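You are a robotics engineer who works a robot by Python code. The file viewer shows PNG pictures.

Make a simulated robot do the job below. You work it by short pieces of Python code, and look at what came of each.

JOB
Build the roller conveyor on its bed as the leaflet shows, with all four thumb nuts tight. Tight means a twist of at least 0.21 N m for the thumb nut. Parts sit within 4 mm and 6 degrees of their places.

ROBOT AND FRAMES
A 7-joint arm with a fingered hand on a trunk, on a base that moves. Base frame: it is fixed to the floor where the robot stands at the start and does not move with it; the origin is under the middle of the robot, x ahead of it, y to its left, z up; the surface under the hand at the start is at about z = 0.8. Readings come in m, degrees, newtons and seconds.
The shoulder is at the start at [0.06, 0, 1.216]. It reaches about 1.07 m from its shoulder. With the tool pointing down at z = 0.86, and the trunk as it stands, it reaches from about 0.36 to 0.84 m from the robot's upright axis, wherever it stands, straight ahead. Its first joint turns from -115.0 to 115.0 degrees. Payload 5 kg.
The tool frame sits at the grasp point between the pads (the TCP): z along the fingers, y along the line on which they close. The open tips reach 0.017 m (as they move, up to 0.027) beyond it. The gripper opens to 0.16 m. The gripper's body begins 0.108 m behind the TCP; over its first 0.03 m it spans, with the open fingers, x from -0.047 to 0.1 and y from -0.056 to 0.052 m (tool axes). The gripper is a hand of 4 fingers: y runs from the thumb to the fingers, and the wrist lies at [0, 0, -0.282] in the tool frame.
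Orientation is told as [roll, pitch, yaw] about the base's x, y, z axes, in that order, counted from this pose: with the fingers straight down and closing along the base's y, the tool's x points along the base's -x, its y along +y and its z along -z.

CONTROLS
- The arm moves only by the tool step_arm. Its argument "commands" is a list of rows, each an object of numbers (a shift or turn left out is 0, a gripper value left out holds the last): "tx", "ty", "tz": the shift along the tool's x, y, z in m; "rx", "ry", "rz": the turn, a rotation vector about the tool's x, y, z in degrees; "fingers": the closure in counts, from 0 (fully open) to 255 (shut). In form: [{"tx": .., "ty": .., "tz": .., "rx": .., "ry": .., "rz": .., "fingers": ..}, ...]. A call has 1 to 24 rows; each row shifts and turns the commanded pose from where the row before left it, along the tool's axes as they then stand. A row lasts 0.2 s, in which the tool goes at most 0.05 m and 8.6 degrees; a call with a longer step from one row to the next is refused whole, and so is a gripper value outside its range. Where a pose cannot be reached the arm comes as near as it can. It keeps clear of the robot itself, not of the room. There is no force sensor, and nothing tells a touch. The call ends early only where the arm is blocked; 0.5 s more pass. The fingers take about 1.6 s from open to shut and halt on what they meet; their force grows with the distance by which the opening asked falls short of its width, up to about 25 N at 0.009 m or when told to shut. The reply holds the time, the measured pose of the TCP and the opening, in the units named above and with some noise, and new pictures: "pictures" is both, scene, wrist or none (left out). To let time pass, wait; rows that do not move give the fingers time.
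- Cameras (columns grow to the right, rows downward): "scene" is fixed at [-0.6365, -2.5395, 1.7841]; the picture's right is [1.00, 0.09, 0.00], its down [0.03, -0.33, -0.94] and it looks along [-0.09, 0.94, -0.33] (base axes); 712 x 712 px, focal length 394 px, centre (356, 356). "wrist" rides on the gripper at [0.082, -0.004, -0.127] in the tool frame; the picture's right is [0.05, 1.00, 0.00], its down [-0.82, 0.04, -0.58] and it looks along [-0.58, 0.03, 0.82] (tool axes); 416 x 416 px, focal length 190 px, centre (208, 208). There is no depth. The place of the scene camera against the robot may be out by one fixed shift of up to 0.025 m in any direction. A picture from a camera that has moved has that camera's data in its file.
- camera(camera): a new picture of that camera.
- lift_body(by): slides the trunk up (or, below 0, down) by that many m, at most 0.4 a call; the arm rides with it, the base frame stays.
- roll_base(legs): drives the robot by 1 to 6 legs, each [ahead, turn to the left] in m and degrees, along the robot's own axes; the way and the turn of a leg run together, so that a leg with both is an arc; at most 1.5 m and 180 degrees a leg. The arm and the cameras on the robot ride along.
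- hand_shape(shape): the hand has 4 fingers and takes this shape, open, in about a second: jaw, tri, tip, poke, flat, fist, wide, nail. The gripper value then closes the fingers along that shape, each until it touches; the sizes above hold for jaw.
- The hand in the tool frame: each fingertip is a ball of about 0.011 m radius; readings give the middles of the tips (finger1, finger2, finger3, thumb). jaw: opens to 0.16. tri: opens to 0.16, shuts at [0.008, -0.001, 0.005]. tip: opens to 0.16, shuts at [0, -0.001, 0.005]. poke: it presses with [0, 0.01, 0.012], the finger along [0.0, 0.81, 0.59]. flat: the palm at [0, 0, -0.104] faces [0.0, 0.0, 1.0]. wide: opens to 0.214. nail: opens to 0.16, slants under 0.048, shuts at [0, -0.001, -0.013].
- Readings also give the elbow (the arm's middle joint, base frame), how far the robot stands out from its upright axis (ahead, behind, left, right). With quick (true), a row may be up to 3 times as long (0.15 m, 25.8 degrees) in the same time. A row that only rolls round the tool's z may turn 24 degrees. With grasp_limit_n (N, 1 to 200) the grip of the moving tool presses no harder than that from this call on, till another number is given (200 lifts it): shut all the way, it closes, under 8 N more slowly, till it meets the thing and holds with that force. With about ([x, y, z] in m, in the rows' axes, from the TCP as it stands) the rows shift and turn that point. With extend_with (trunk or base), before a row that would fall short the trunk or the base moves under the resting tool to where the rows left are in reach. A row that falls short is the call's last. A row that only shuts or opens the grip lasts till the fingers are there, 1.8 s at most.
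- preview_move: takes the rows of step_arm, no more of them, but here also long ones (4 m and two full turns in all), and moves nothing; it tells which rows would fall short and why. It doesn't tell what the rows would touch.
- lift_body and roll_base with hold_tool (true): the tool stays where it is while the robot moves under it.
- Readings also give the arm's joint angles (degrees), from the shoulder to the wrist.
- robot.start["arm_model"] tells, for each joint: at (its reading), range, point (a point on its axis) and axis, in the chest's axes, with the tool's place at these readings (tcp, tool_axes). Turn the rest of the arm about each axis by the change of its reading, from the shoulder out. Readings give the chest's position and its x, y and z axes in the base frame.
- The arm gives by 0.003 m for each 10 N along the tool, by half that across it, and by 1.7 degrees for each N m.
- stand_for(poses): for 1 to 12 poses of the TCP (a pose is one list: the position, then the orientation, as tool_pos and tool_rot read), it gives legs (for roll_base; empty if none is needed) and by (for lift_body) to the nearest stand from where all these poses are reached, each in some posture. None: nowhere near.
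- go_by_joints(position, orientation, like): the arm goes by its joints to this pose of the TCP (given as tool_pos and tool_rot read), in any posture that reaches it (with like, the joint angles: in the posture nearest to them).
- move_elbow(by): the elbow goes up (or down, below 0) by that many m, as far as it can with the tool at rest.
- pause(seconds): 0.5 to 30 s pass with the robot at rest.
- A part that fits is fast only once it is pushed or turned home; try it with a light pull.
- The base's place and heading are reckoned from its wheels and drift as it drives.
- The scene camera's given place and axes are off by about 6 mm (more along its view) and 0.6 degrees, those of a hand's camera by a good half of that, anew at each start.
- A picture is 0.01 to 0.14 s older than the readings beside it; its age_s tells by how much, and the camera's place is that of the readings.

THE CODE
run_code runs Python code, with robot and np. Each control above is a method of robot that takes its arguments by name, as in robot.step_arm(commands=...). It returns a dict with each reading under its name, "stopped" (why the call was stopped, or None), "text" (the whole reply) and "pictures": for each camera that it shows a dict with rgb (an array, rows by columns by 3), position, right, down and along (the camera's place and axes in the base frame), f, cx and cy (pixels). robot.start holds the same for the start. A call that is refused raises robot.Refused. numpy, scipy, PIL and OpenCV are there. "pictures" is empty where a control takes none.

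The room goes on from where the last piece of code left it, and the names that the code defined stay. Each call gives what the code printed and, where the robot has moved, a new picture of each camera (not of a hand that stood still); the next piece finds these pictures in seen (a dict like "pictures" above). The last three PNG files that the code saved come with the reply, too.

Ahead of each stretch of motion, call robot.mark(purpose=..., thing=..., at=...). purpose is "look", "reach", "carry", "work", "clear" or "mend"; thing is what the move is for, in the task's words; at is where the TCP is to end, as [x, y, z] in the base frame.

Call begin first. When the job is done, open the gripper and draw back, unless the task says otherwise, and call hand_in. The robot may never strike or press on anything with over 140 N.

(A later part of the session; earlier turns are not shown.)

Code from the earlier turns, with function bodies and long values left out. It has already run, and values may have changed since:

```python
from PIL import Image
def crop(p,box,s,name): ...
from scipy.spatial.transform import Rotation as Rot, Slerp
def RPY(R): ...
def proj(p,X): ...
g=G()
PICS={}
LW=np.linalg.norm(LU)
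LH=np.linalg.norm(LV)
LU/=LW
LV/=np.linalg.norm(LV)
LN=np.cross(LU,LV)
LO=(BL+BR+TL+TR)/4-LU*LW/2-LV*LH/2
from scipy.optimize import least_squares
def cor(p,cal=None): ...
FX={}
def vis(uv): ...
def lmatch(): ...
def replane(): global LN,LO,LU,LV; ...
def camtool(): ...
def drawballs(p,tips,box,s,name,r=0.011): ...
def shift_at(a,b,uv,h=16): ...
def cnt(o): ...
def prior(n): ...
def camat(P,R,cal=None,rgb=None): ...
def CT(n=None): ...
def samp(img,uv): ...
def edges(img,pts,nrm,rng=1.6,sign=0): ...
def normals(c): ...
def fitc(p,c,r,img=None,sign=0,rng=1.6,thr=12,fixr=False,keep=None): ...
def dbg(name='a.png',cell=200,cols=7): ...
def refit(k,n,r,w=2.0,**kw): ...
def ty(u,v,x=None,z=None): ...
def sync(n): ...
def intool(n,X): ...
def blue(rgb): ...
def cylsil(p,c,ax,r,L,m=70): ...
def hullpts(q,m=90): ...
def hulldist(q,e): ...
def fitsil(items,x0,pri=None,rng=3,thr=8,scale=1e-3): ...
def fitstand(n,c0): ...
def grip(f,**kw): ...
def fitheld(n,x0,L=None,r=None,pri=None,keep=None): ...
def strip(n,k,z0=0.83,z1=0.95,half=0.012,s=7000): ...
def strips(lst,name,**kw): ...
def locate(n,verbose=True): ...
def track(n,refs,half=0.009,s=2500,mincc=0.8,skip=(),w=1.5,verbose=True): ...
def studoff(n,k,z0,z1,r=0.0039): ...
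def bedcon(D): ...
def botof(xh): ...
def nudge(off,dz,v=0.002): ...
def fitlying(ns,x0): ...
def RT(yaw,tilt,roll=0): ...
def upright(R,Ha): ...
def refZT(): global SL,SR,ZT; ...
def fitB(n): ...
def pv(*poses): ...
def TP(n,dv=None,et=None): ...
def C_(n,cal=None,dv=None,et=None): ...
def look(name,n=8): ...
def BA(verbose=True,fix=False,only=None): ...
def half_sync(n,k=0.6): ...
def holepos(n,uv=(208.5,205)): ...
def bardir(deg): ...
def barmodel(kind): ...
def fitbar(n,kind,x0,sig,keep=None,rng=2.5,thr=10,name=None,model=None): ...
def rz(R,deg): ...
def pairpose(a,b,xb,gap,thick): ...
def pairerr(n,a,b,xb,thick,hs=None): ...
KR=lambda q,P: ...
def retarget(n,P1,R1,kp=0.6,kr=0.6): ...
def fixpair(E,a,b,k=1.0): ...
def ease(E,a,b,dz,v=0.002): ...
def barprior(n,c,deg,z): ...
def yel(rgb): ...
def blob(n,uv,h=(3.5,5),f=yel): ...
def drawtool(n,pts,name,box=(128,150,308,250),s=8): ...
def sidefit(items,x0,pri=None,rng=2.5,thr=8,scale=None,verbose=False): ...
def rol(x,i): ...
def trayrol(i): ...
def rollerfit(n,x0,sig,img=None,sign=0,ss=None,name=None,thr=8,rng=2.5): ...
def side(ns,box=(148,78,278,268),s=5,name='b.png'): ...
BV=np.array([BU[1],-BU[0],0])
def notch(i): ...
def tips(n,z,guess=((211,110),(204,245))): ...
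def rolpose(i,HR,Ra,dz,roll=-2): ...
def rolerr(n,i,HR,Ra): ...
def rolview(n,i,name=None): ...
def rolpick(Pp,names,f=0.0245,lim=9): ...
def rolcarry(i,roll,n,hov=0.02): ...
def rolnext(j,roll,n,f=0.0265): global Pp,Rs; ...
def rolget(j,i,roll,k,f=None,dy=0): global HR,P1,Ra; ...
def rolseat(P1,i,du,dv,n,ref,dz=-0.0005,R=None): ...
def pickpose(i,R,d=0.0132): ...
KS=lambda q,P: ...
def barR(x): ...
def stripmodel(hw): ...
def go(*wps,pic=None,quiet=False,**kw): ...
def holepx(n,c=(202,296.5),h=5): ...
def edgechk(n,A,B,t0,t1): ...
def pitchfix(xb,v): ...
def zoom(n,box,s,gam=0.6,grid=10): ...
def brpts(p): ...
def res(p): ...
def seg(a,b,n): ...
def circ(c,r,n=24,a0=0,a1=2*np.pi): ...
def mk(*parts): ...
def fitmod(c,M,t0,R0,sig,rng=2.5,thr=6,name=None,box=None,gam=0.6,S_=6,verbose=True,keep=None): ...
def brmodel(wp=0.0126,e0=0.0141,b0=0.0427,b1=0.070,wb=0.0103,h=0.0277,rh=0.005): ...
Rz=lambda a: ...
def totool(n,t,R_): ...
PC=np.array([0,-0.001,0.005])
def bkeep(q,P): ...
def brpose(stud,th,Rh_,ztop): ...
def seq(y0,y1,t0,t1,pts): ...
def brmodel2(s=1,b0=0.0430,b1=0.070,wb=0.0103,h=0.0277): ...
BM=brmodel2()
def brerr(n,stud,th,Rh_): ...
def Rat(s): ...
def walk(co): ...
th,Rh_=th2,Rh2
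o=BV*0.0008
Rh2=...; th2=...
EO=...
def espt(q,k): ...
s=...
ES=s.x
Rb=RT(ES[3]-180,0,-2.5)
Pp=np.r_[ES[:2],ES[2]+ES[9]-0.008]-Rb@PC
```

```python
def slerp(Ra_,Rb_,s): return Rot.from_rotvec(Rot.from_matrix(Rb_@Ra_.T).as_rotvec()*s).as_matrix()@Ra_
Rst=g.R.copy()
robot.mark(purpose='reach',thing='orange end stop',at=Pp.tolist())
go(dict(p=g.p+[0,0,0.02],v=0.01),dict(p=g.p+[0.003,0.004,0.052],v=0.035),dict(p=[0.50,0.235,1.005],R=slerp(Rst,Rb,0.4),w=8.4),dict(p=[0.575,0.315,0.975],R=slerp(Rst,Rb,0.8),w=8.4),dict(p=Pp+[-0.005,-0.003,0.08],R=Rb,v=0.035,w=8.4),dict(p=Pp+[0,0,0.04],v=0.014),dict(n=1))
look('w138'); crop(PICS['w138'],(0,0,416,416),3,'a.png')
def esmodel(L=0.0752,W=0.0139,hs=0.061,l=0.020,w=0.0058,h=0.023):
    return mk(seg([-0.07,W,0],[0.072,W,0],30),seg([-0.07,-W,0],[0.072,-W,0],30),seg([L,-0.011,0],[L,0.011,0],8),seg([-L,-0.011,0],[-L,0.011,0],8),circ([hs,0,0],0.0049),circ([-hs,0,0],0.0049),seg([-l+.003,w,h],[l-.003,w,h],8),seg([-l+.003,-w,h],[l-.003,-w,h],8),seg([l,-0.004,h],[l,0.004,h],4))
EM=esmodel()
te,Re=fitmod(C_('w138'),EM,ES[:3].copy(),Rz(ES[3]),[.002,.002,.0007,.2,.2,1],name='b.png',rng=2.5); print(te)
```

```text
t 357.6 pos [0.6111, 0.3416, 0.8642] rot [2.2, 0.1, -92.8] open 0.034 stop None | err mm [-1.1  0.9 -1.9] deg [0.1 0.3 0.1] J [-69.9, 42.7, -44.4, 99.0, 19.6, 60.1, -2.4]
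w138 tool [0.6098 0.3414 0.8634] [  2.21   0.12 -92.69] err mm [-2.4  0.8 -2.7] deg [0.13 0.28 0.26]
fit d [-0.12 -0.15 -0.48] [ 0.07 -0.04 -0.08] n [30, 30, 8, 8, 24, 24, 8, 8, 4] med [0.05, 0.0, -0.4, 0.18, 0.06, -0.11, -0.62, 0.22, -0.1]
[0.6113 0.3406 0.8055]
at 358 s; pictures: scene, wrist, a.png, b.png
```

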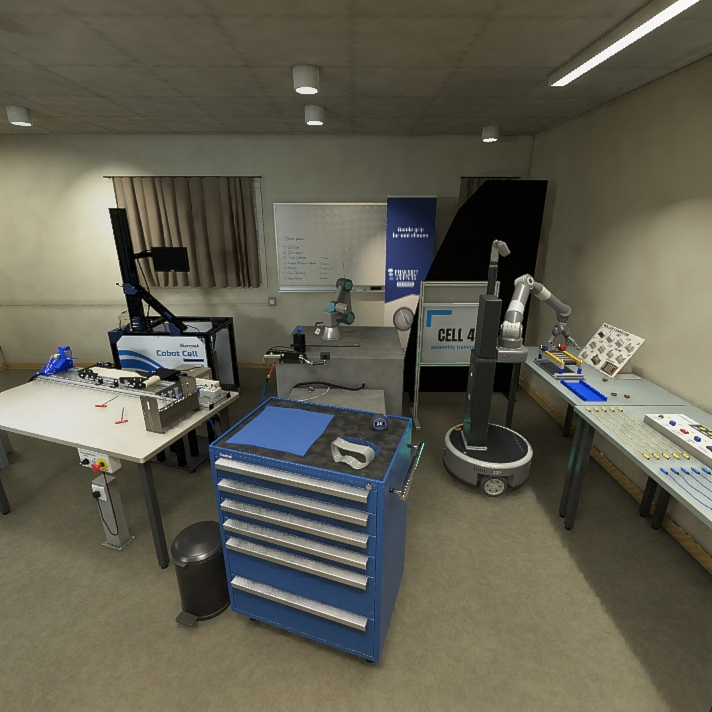

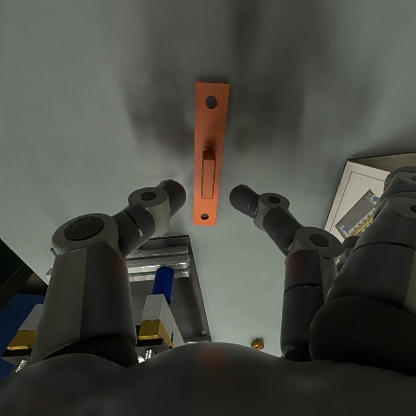

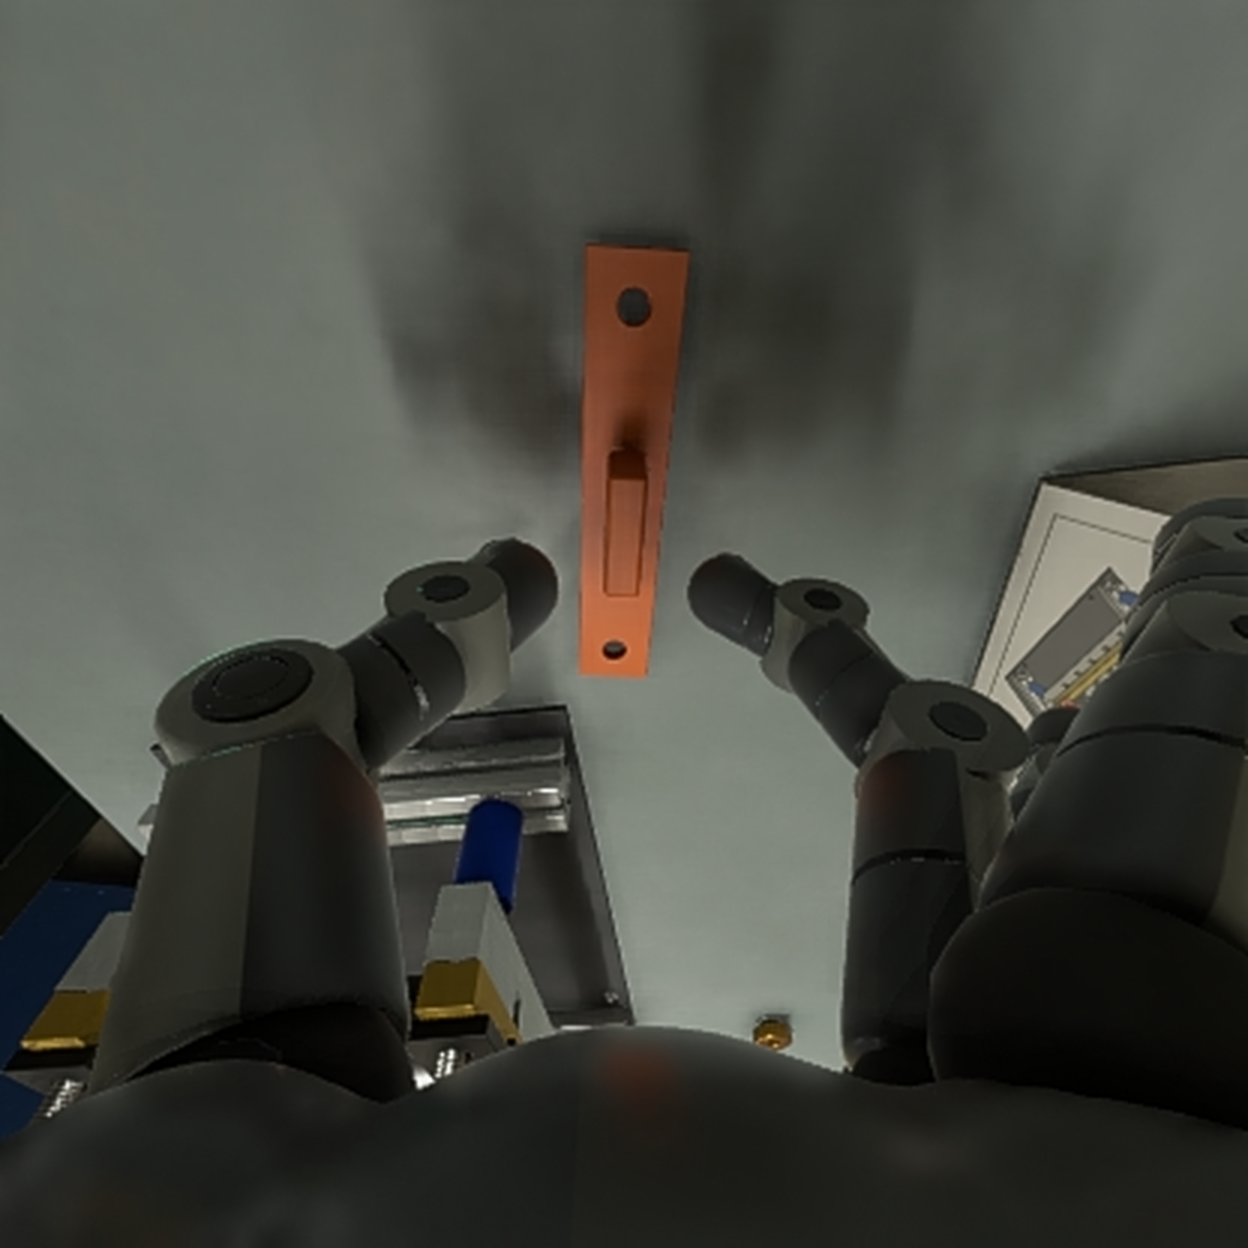

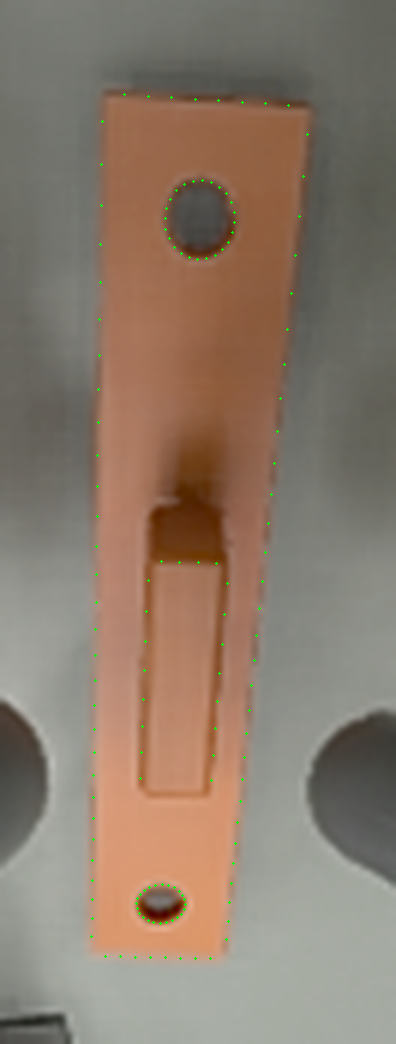

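```python
P,R=TP('w138'); ye=np.degrees(np.arctan2(Re[1,0],Re[0,0])); Rb=Rz(ye-180-RPY(R)[2])@g.R
Pp=np.r_[te[:2],0.8215]-R@PC-0.6*(P-g.p)+[0,-0.0004,0]; print(Pp)
go(dict(p=Pp+[0,0,0.016],v=0.012,R=Rb),dict(p=Pp,v=0.0055),dict(n=1))
look('w139')
ekeep=lambda q,P:~((np.abs(P[:,0]+0.005)<0.04)&(P[:,2]<0.01))
t1,R1_=fitmod(CT('w139'),EM,*totool('w139',te,Re),[.002,.003,.001,.2,.2,1],keep=ekeep); c=t1+R1_@[0,0,0.016]; print(t1,c)
d=c-PC; d[2]=0
if np.abs(d).max()>0.0012: go(dict(p=g.p+g.R@d*0.8)); t1=t1-d*0.8
grip(255,grasp_limit_n=7); look('w140')
t2,R2_=fitmod(CT('w140'),EM,t1,R1_,[.002,.003,.001,.5,.3,2],rng=3,keep=ekeep); print(t2,t2+R2_@[0,0,0.016])
robot.mark(purpose='carry',thing='orange end stop',at=[0.524,-0.081,0.94])
go(dict(n=1),dict(p=g.p+[0,0,0.006],v=0.003),dict(p=g.p+[0,0,0.02],v=0.007),grasp_limit_n=16)
look('w141'); print(g.last['fingertips'])
th,Rh_=fitmod(CT('w141'),EM,t2,R2_,[.001,.002,.0007,2,3,2],rng=3,name='a.png',keep=ekeep); print(th,np.degrees((TP('w141')[1]@Rh_)[:2,2]))
side(['w139','w140','w141'],(160,60,260,260),4)
```

```text
[0.6135 0.3397 0.8281]
t 358.8 pos [0.6137, 0.342, 0.8265] rot [2.2, 0.2, -93.1] open 0.034 stop None | err mm [ 0.2  2.3 -1.6] deg [0.2 0.3 0.2] J [-68.0, 45.9, -41.8, 99.3, 23.3, 56.0, -2.5]
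w139 tool [0.6122 0.3412 0.8266] [  2.21   0.16 -93.12] err mm [-1.3  1.5 -1.6] deg [0.18 0.28 0.16]
fit d [0.42 0.16 0.15] [-0.02  0.01  0.04] n [14, 14, 8, 8, 24, 23, 8, 8, 4] med [0.12, 0.01, -0.19, 0.15, -0.21, -0.17, -0.32, 0.15, -0.75]
[-0.0003 -0.0015  0.0212] [-0.0003 -0.0009  0.0052]
t 360.7 pos [0.6137, 0.3422, 0.8264] rot [2.2, 0.3, -93.2] open 0.0093 stop None | err mm [ 0.2  2.5 -1.7] deg [0.3 0.3 0.1] J [-68.0, 45.9, -41.8, 99.3, 23.3, 56.0, -2.5]
[[0.0298, 0.1118, -0.005], [0.0001, 0.0141, 0.0058], [-0.0298, 0.1105, -0.0048], [0.0002, -0.0169, 0.0041]]
w140 tool [0.6122 0.3414 0.8265] [  2.22   0.23 -93.18] err mm [-1.3  1.7 -1.6] deg [0.24 0.26 0.1 ]
fit d [-0.23  0.33 -0.91] [ 0.27 -0.01 -0.04] n [14, 14, 8, 8, 21, 24, 6, 5, 4] med [-0.01, -0.02, -0.25, 0.06, 0.09, -0.17, -0.12, 0.33, -0.23]
[-0.0005 -0.0012  0.0203] [-0.0005 -0.0005  0.0043]
t 362.2 pos [0.6128, 0.3418, 0.8471] rot [2.2, 0.3, -93.2] open 0.0088 stop None | err mm [-0.7  2.1 -1. ] deg [0.3 0.3 0.1] J [-68.8, 43.9, -43.0, 99.3, 21.0, 58.1, -2.0]
w141 tool [0.6122 0.3411 0.8482] [  2.22   0.21 -93.13] err mm [-1.3  1.4  0. ] deg [0.23 0.27 0.15]
[[0.029, 0.0957, 0.0043], [0.0, 0.0134, 0.0057], [-0.0303, 0.0952, 0.0055], [0.0001, -0.0167, 0.0033]]
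fit d [ 0.01 -0.27  0.28] [ 0.98 -0.3   0.12] n [14, 14, 8, 8, 21, 22, 5, 5, 0] med [0.05, 0.06, -0.28, 0.07, 0.08, -0.16, -0.55, 0.19, None]
[-0.0005 -0.0015  0.0206] [1.1913 0.1114]
at 362 s; pictures: scene, wrist, a.png, b.png
```

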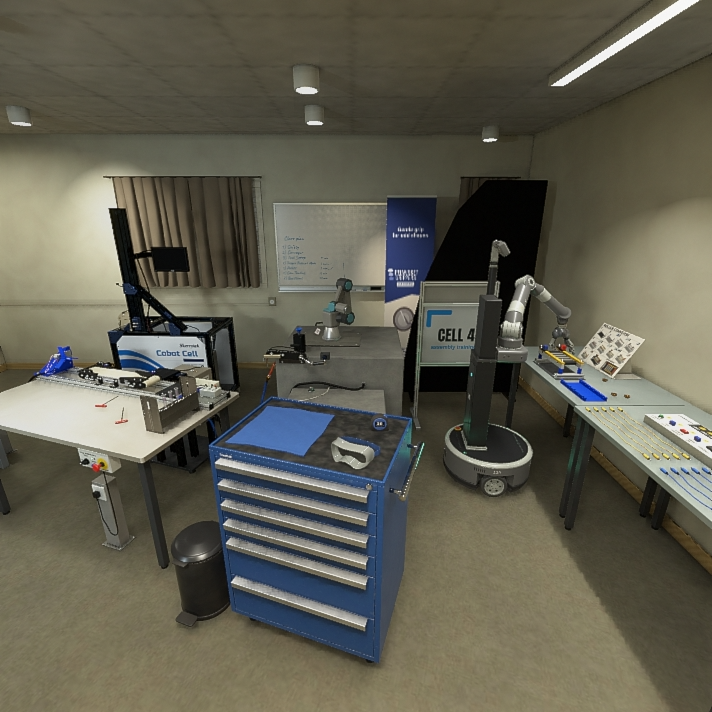

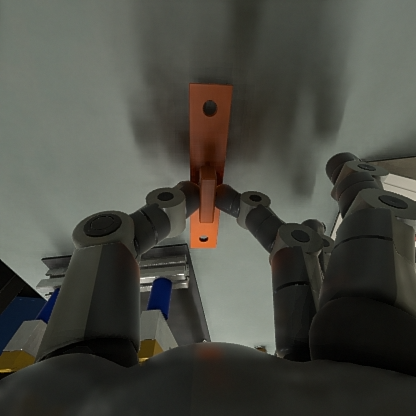

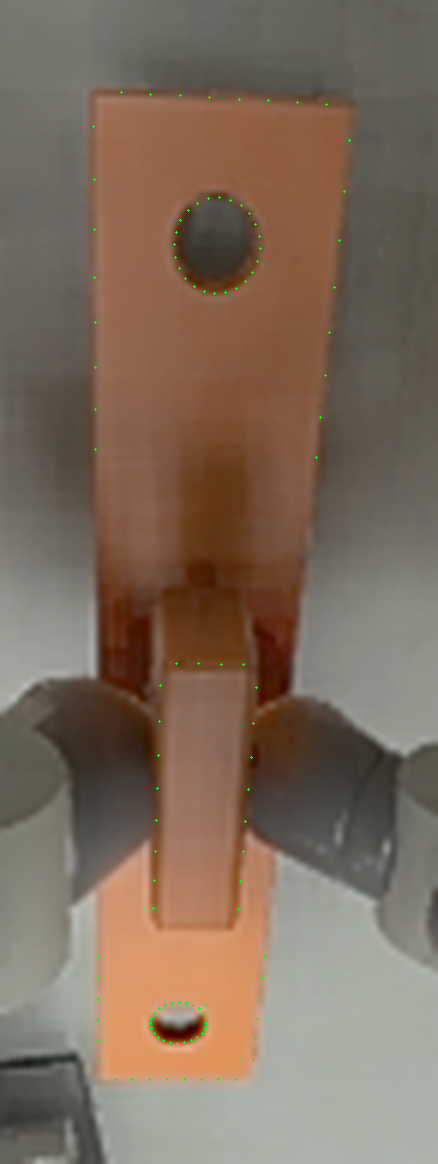

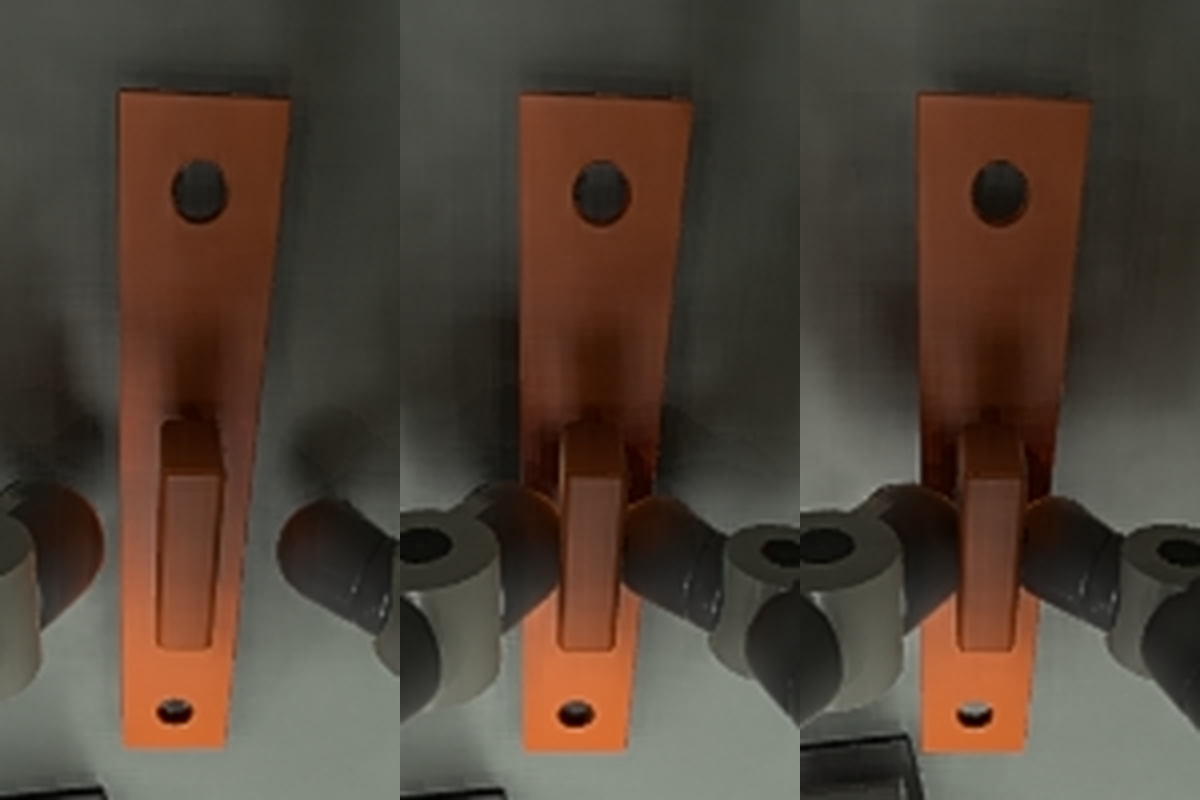

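```python
CE=(FX['stNR']+FX['stFR'])/2; d=FX['stFR']-FX['stNR']; YE=np.degrees(np.arctan2(d[1],d[0])); print(CE,YE,np.linalg.norm(d))
def espose(th,Rh_,ztop): R=Rz(YE)@Rh_.T; return np.r_[CE[:2],ztop]-R@th,R
def eserr(n,th,Rh_):
    P,R=TP(n); E=np.array([(FX[k]-(P+R@(th+Rh_@[s*0.061,0,-0.005])))*1000 for k,s in (('stFR',1),('stNR',-1))]); print(E.round(2)); return E
Ph,Rh=espose(th,Rh_,0.938+0.005+0.018); print(Ph,RPY(Rh))
Rst=g.R.copy()
go(dict(p=g.p+[-0.002,0,0.035],v=0.025),dict(p=[0.605,0.338,0.96],v=0.042),dict(p=[0.588,0.29,1.012],R=slerp(Rst,Rh,0.14)),dict(p=[0.55,0.11,1.015],R=slerp(Rst,Rh,0.62),w=8.4),dict(p=[Ph[0]+0.003,Ph[1]+0.04,1.005],R=Rh,w=8.4),dict(p=Ph+[0,0.007,0.01],v=0.02),dict(p=Ph+[0,0,0.002],v=0.006),dict(n=1))
look('w142'); track('w142',['w65','w66','w92','w93','w84','w124','w10','w11']); crop(PICS['w142'],(0,0,416,416),3,'b.png')
th2,Rh2=fitmod(CT('w142'),EM,th,Rh_,[.0007,.001,.0005,.7,2,1],rng=2,name='a.png',keep=ekeep)
E=eserr('w142',th2,Rh2)
```

```text
[ 0.5244 -0.0811  0.9379] 5.722748801561238 0.12217172730572384
[ 0.5248 -0.0813  0.9816] [   3.4016    0.3882 -174.2414]
t 366.4 pos [0.5268, -0.0808, 0.9816] rot [3.3, 0.0, -173.8] open 0.0088 stop None | err mm [ 2.   0.5 -2. ] deg [0.1 0.4 0.4] J [-73.6, 13.6, -89.9, 127.3, -3.0, 61.0, 43.0]
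w142 tool [ 0.5261 -0.0818  0.9816] [   3.25   -0.03 -173.76] err mm [ 1.3 -0.4 -2. ] deg [0.1  0.43 0.48]
locate w142 dv [ 0.11 -0.62 -0.28 -0.03 -0.01 -0.05] {'scFR': [0.1, 0.1], 'scNL': [-0.1, -0.1], 'trs': [-0.0, -0.2]}
fit d [ 0.57  0.04 -0.11] [ 0.41 -0.53 -0.01] n [13, 14, 6, 8, 23, 24, 5, 7, 3] med [-0.29, 0.05, -0.02, 0.07, 0.04, -0.33, 0.36, 0.16, -0.19]
[[ -1.6    0.53 -17.05]
 [ -1.88   1.38 -18.84]]
at 366 s; pictures: scene, wrist, b.png, a.png
```

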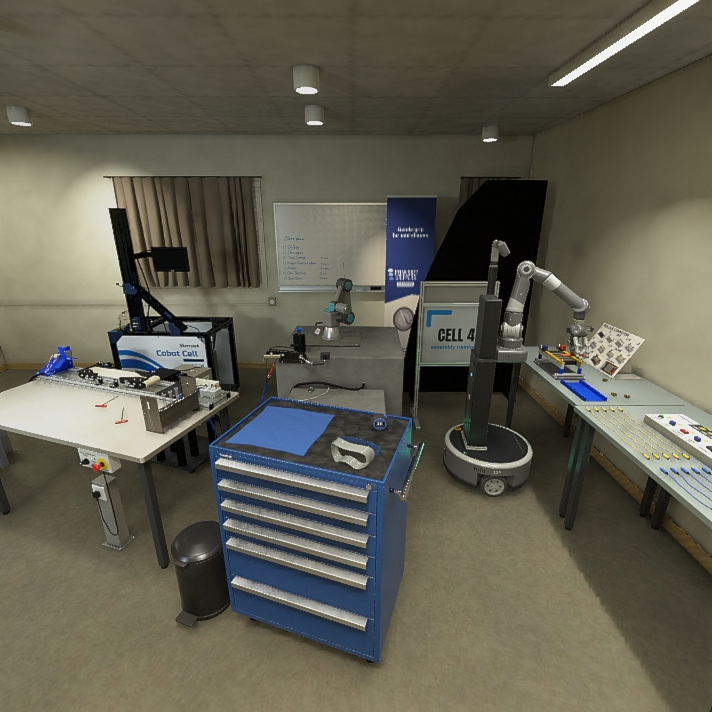

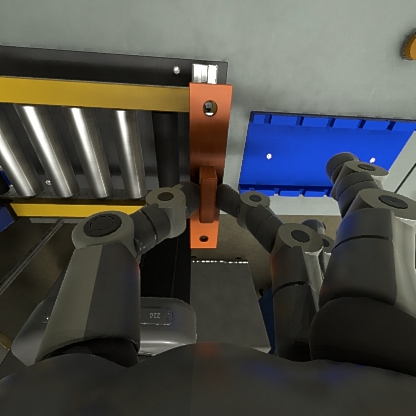

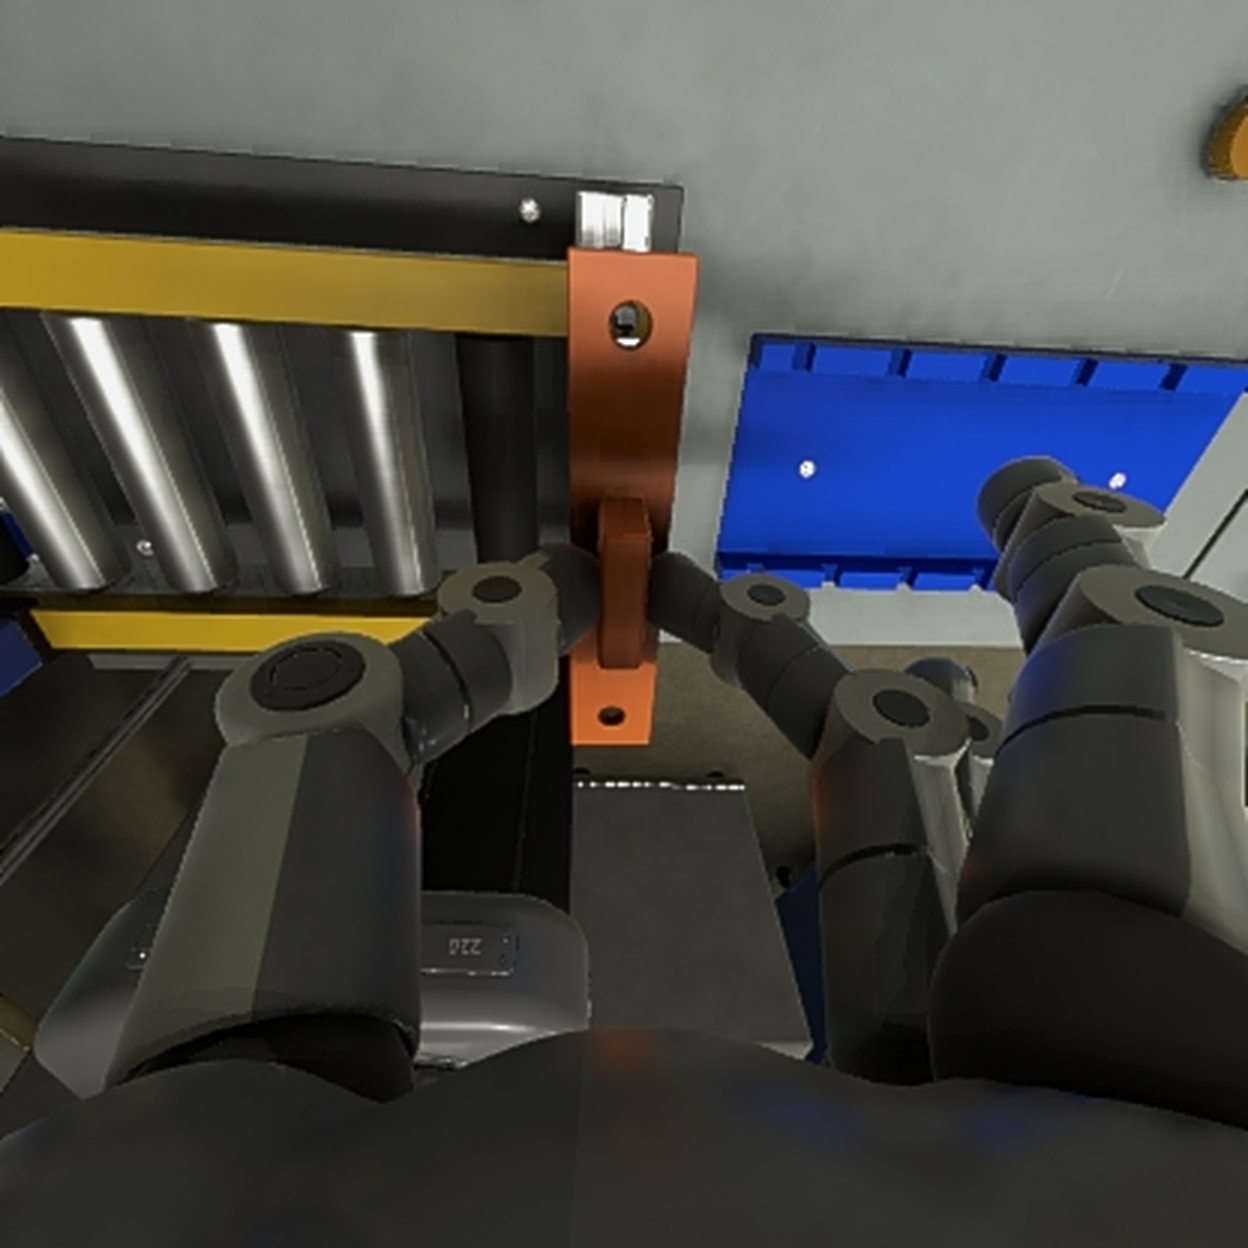

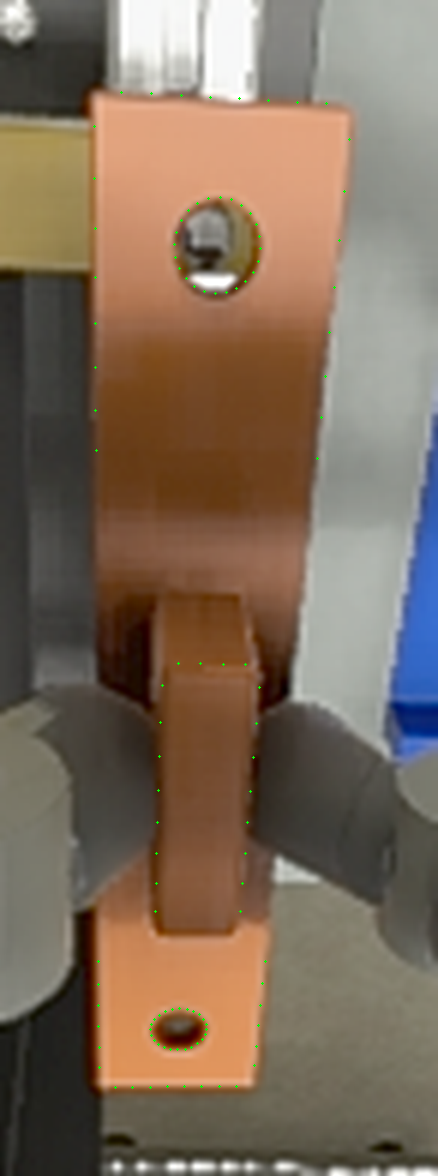

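```python
th,Rh_=th2,Rh2
def esfix(E,k):
    d=(E[0]-E[1])/1000; dR=Rot.from_rotvec(np.cross(BV,d)/0.122*k).as_matrix(); hw=g.R@th
    return np.r_[E.mean(0)[:2]/1000*k,0]+(hw-dR@hw),dR
off,dR=esfix(E,0.8)
go(dict(p=g.p+off+[0,0,-0.009],R=dR@g.R,v=0.005),dict(p=g.p+off+[0,0,-0.0145],v=0.003),dict(n=1))
look('w143'); track('w143',['w142','w65','w66'])
th2,Rh2=fitmod(CT('w143'),EM,th,Rh_,[.0007,.001,.0005,.7,2,1],rng=2,name='a.png',keep=ekeep)
E=eserr('w143',th2,Rh2); print(proj(C_('w143'),FX['stFR']))
Image.fromarray(zoom('w143',(190,90,230,125),16,0.9)).save('a.png')
```

```text
t 367.5 pos [0.5241, -0.0783, 0.9685] rot [3.4, 1.0, -174.4] open 0.0088 stop None | err mm [ 0.9  2.3 -0.6] deg [-0.   0.1  0.2] J [-73.8, 13.6, -89.7, 129.6, -0.8, 57.3, 44.0]
w143 tool [ 0.5228 -0.0794  0.9685] [   3.38    0.95 -174.3 ] err mm [-0.3  1.2 -0.6] deg [0.01 0.11 0.28]
locate w143 dv [-0.47 -0.9  -0.16 -0.04  0.03  0.05] {'scFR': [0.0, 0.2], 'trs': [0.0, -0.2]}
fit d [-0.38 -0.01  0.05] [ 0.2   0.21 -0.05] n [14, 14, 8, 8, 24, 24, 6, 7, 3] med [-0.26, 0.16, -0.34, 0.08, 0.04, -0.26, 0.61, 0.02, 0.31]
[[ 2.12 -1.16 -5.26]
 [ 1.94 -1.09 -4.64]]
[211.2308 103.723 ]
at 367 s; pictures: scene, wrist, a.png
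```

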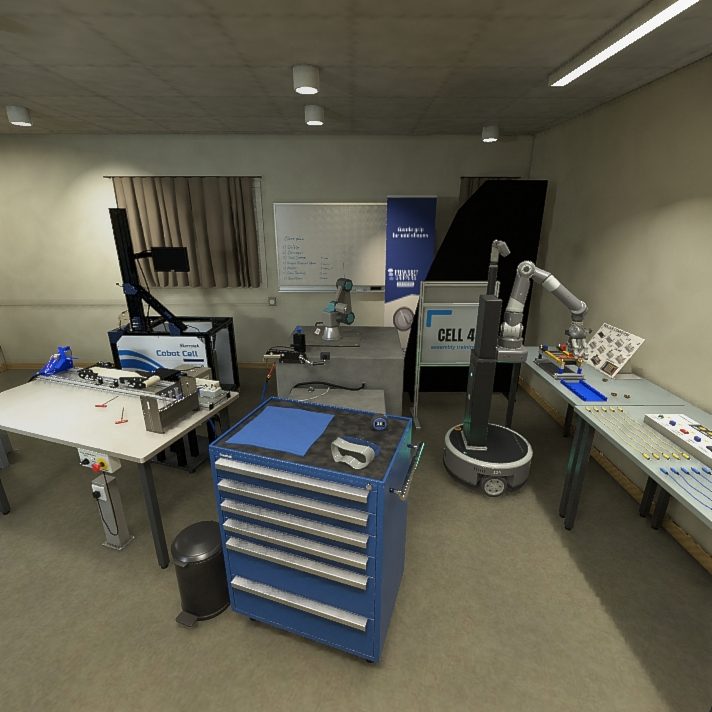

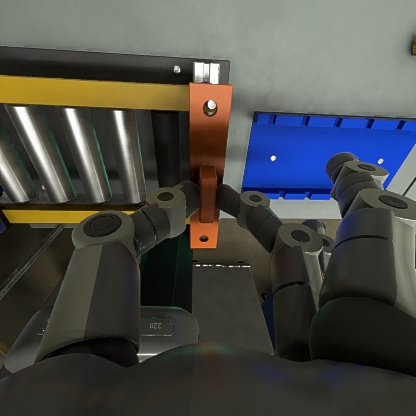

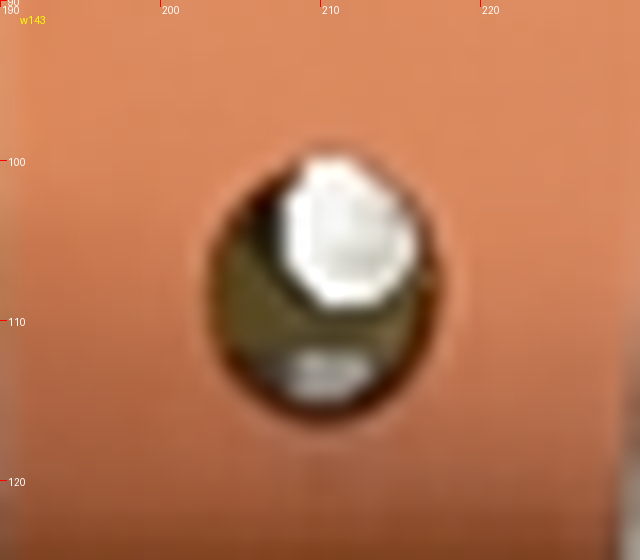

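```python
th,Rh_=th2,Rh2
off,dR=esfix(E,0.85)
go(dict(p=g.p+off+[0,0,-0.0025],v=0.0018),dict(n=1))
look('w144'); track('w144',['w143','w142','w65'])
E=eserr('w144',th,Rh_); print(proj(C_('w144'),FX['stFR']))
assert np.abs(E[:,:2]).max()<1.6
off,dR=esfix(E,0.6)
go(dict(p=g.p+off+[0,0,-0.0015]),dict(p=g.p+off+[0,0,-0.0105],v=0.002),dict(n=1))
look('w145'); track('w145',['w144','w143','w65'])
th2,Rh2=fitmod(CT('w145'),EM,th,Rh_,[.001,.001,.001,1,3,1],rng=2,name='a.png',keep=lambda q,P:ekeep(q,P)&(np.hypot(np.abs(P[:,0])-0.061,P[:,1])>0.006))
E=eserr('w145',th2,Rh2)
```

```text
t 368.2 pos [0.5267, -0.0794, 0.9655] rot [3.4, 0.9, -174.2] open 0.0088 stop None | err mm [ 1.7  2.1 -1.1] deg [-0.   0.2  0.4] J [-71.1, 14.0, -87.1, 129.4, -0.2, 56.9, 43.6]
w144 tool [ 0.5258 -0.081   0.9651] [   3.41    0.91 -174.3 ] err mm [ 0.8  0.5 -1.5] deg [-0.03  0.15  0.27]
locate w144 dv [-1.02 -0.36 -0.39 -0.01  0.04  0.  ] {'scFR': [0.1, 0.1], 'trs': [-0.1, -0.1]}
[[-0.23  0.02 -1.54]
 [-0.4  -0.02 -1.03]]
[209.4306 107.7874]
t 369.6 pos [0.5261, -0.0795, 0.9543] rot [3.4, 0.9, -174.2] open 0.0083 stop None | err mm [ 1.2  2.  -1.8] deg [-0.   0.2  0.4] J [-67.2, 15.0, -83.3, 130.1, 2.0, 55.1, 42.8]
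w145 tool [ 0.5249 -0.0809  0.9541] [   3.35    0.91 -174.2 ] err mm [ 0.1  0.7 -2. ] deg [0.03 0.16 0.37]
locate w145 dv [-0.32 -0.46 -0.68 -0.01  0.02  0.02] {'scFR': [0.1, 0.2], 'trs': [-0.1, -0.3]}
fit d [-0.43  0.17 -0.46] [ 0.15 -0.15  0.01] n [14, 14, 6, 8, 0, 0, 6, 6, 3] med [-0.2, 0.08, 0.01, 0.0, None, None, 0.57, -0.15, -0.06]
[[0.34 0.   9.44]
 [0.15 0.19 9.68]]
at 370 s; pictures: scene, wrist, a.png
```

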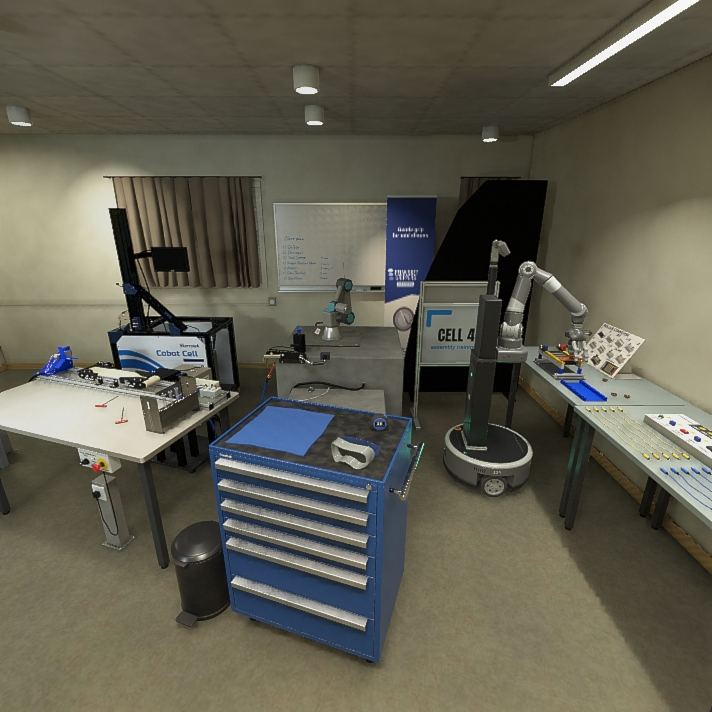

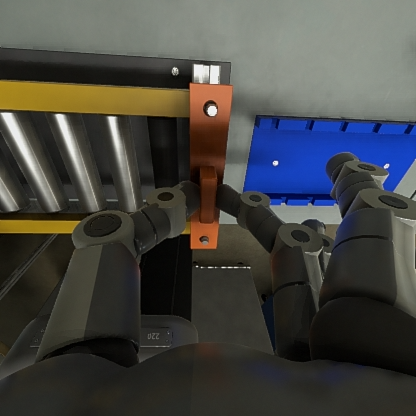

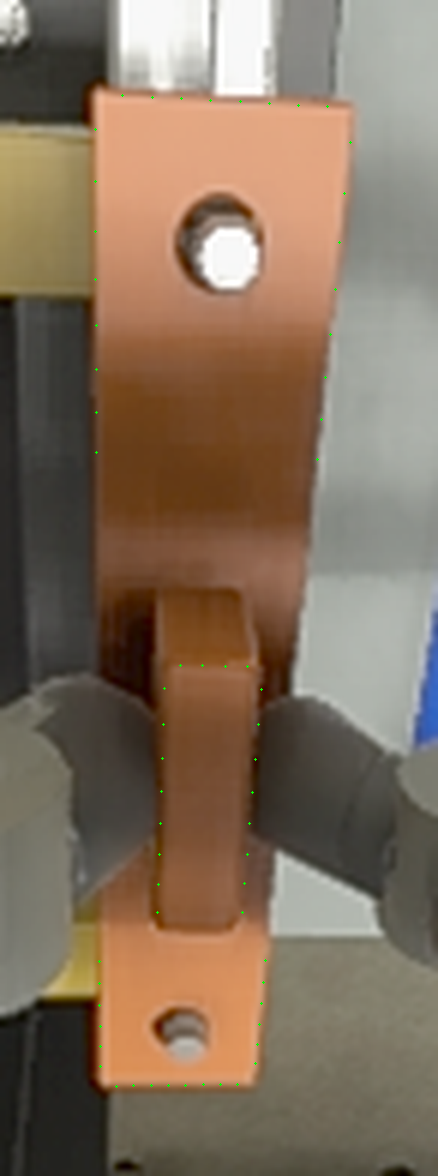

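```python
go(dict(p=g.p+[0,0,-0.010],v=0.0035),dict(p=g.p+[0,0,-0.015],v=0.0025),dict(n=1))
look('w146'); track('w146',['w145','w144','w65'])
ek2=lambda q,P:ekeep(q,P)&(np.hypot(np.abs(P[:,0])-0.061,P[:,1])>0.006)
th2,Rh2=fitmod(CT('w146'),EM,th2,Rh2,[.001,.001,.001,1,3,1],rng=2,keep=ek2)
E=eserr('w146',th2,Rh2)
assert E[:,2].min()>22
robot.mark(purpose='clear',thing='orange end stop',at=[g.p[0],g.p[1],0.98])
grip(cnt(0.045)); look('w147'); track('w147',['w146','w145'])
th2,Rh2=fitmod(CT('w147'),EM,th2,Rh2,[.001,.001,.001,1,3,1],rng=2,keep=lambda q,P:np.hypot(np.abs(P[:,0])-0.061,P[:,1])>0.006)
E=eserr('w147',th2,Rh2); crop(PICS['w147'],(0,0,416,416),3,'a.png')
print(g.last['text'])
```

```text
t 371.3 pos [0.5252, -0.0797, 0.9385] rot [3.3, 1.0, -174.4] open 0.009 stop None | err mm [ 0.3  1.8 -2.6] deg [0.1 0.1 0.2] J [-62.8, 16.5, -79.0, 131.1, 5.2, 52.6, 41.5]
w146 tool [ 0.5245 -0.0804  0.9385] [   3.36    1.01 -174.32] err mm [-0.3  1.2 -2.6] deg [0.04 0.06 0.25]
locate w146 dv [-0.76 -1.29 -0.27 -0.02  0.03  0.04] {'scFR': [0.1, 0.2], 'trs': [0.0, -0.2]}
fit d [-0.04  0.12 -0.05] [-0.44 -0.21 -0.23] n [14, 12, 7, 7, 0, 0, 4, 8, 3] med [0.03, 0.05, -0.02, -0.01, None, None, 0.38, -0.14, -0.08]
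[[ 1.19  0.37 24.72]
 [ 0.97  0.76 24.69]]
t 372.8 pos [0.5256, -0.0798, 0.9392] rot [3.3, 1.0, -174.3] open 0.046 stop None | err mm [ 0.7  1.7 -1.9] deg [0.1 0.1 0.3] J [-62.7, 16.5, -78.9, 131.2, 5.4, 52.4, 41.5]
[[0.0299, 0.1219, -0.0117], [0.0002, 0.0318, 0.0057], [-0.03, 0.1231, -0.0129], [0.0003, -0.0348, 0.0042]]
w147 tool [ 0.5246 -0.0804  0.9388] [   3.29    1.   -174.26] err mm [-0.3  1.2 -2.3] deg [0.1  0.07 0.31]
locate w147 dv [-0.5  -0.94 -0.91 -0.01  0.03 -0.01] {'scFR': [0.2, 0.1], 'trs': [-0.1, -0.1]}
fit d [-0.12  0.39 -1.23] [-0.19  0.06  0.15] n [30, 29, 8, 7, 0, 0, 3, 5, 4] med [0.02, -0.01, 0.1, -0.06, None, None, 0.54, -0.27, -0.14]
[[ 0.99  0.47 23.69]
 [ 0.8   0.61 23.8 ]]
clock: 372.8
tool_pos: [0.5256, -0.0798, 0.9392]
tool_rot: [3.3, 1.0, -174.3]
opening: 0.046
shape: tip
fingertips: [[0.0299, 0.1219, -0.0117], [0.0002, 0.0318, 0.0057], [-0.03, 0.1231, -0.0129], [0.0003, -0.0348, 0.0042]]
joint angles: [-62.7, 16.5, -78.9, 131.2, 5.4, 52.4, 41.5]
elbow: [0.2406, 0.0851, 1.4573]
joints allow a turn about the tool's z of: [240.0, -230.0]
trunk travel left (down, up): [-0.697, 0.293]
robot x, y, heading: [0.0936, -0.0044, -0.2]
stands out: [0.536, 0.302, 0.345, 0.345]
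chest position: [0.0926, 0.0001, 1.0877]
chest axes: [[1.0, 0.0002, 0.0], [-0.0002, 1.0, -0.0001], [0.0, 0.0001, 1.0]]
at 373 s; pictures: scene, wrist, a.png
```

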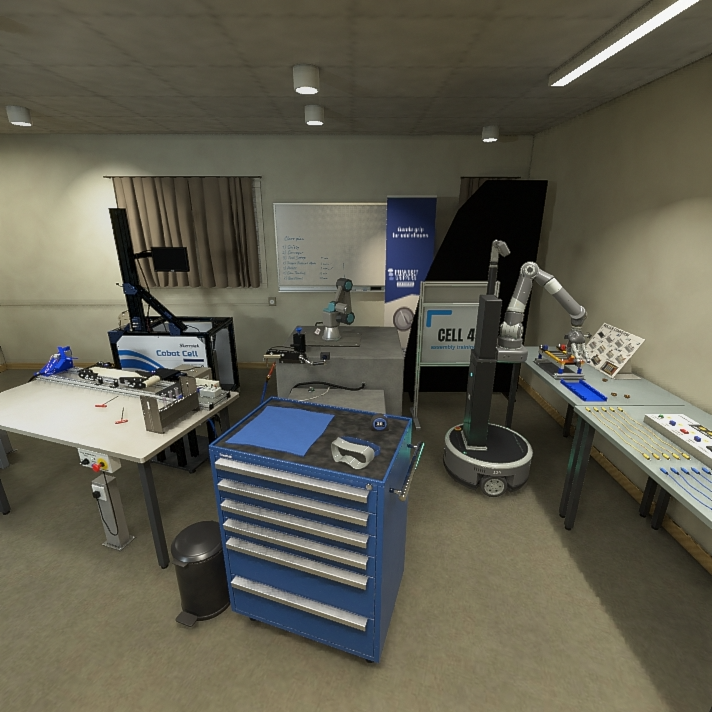

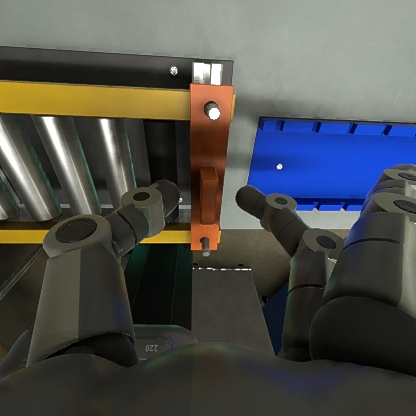

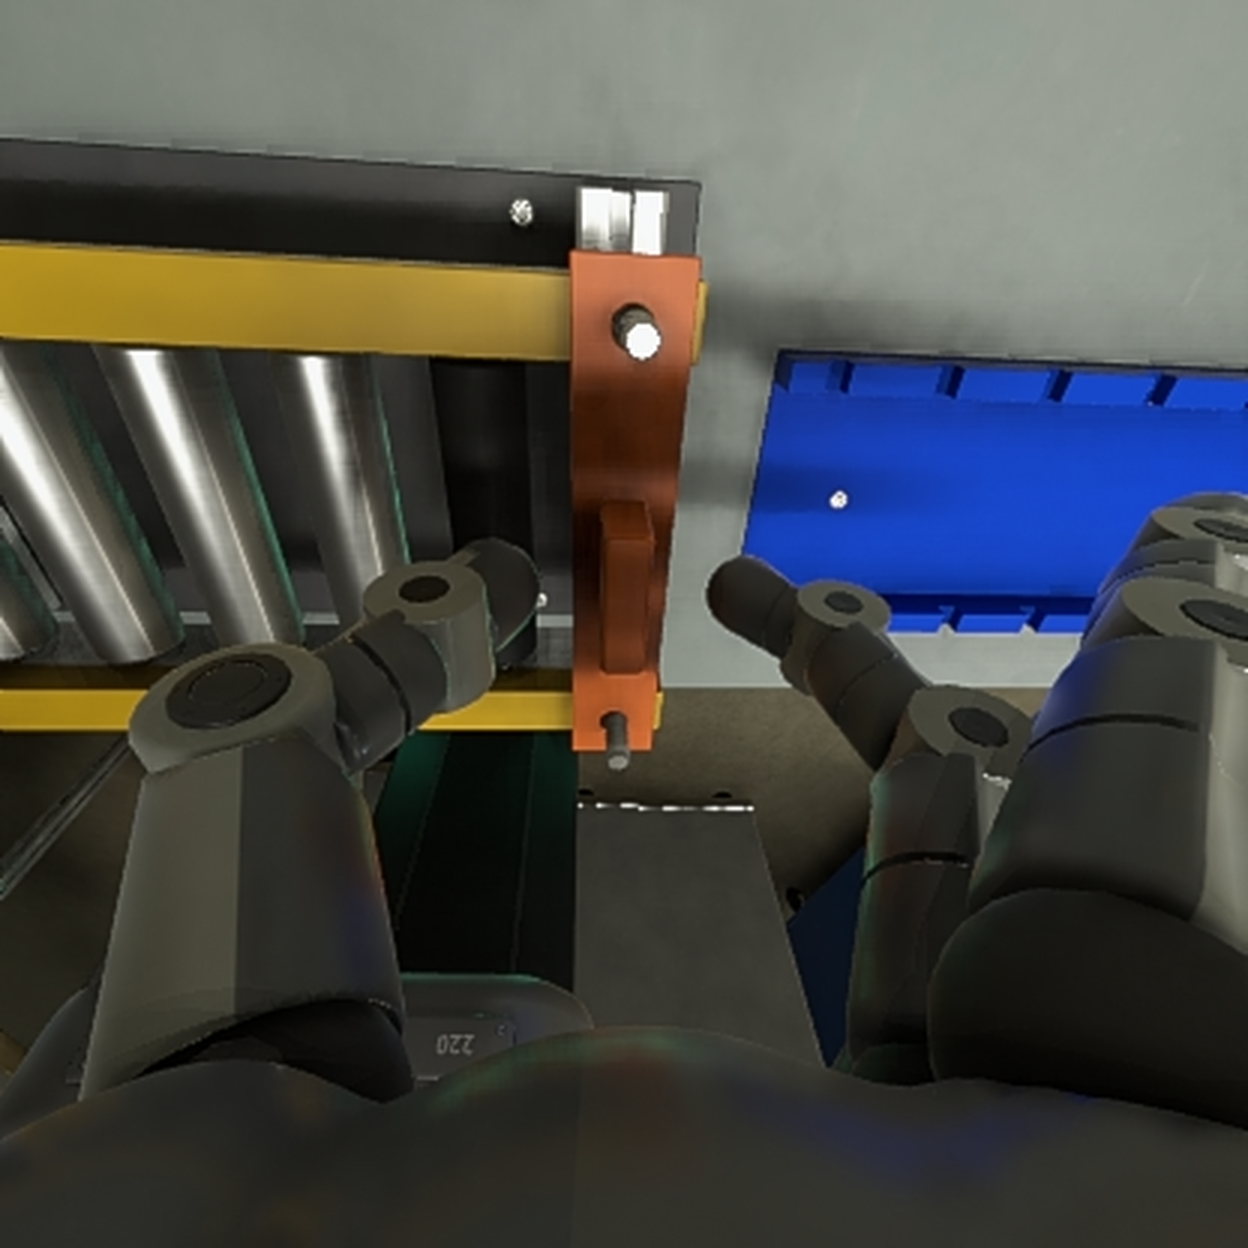

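```python
ZN=0.8145; RN=0.01465
Rb=RT(-120,0,-2.5); Pp=np.r_[FX['nutA'][:2],0.8143]-Rb@PC; print(Pp)
Rst=g.R.copy()
robot.mark(purpose='reach',thing='thumb nut',at=Pp.tolist())
go(dict(p=g.p+[0,0,0.018],v=0.018),dict(p=g.p+[0.012,-0.003,0.048],v=0.035),dict(p=[0.62,-0.10,0.985],R=slerp(Rst,Rb,0.4),w=8.4),dict(p=[0.705,-0.11,0.925],R=slerp(Rst,Rb,0.85),w=8.4),dict(p=Pp+[-0.002,0,0.055],R=Rb,v=0.03),dict(p=Pp+[0,0,0.028],v=0.012),dict(n=1))
look('w148')
c,r_,e,n_=fitc(C_('w148'),FX['nutA'],0.0047); print(c,r_,e,n_)
c2_,r_,e,n_=fitc(C_('w148'),c,RN); print(c2_,r_,e,n_); dbg('b.png',600,2)
crop(PICS['w148'],(148,110,278,240),9,'a.png')
```

```text
[ 0.731  -0.1103  0.8193]
t 375.9 pos [0.7309, -0.1076, 0.8447] rot [2.1, 0.0, -120.0] open 0.046 stop None | err mm [-0.1  2.7 -2.6] deg [ 0.2  0.3 -0. ] J [-18.1, 44.4, -39.1, 96.0, 18.8, 58.3, -20.5]
w148 tool [ 0.7304 -0.109   0.8446] [   2.13   -0.02 -119.95] err mm [-0.7  1.3 -2.8] deg [0.17 0.33 0.05]
[ 0.7301 -0.1119  0.8145] 0.004589790745775575 0.05610933464586501 60
[ 0.7303 -0.1118  0.8145] 0.014660414656582535 0.108965527178682 59
at 376 s; pictures: scene, wrist, b.png, a.png
```

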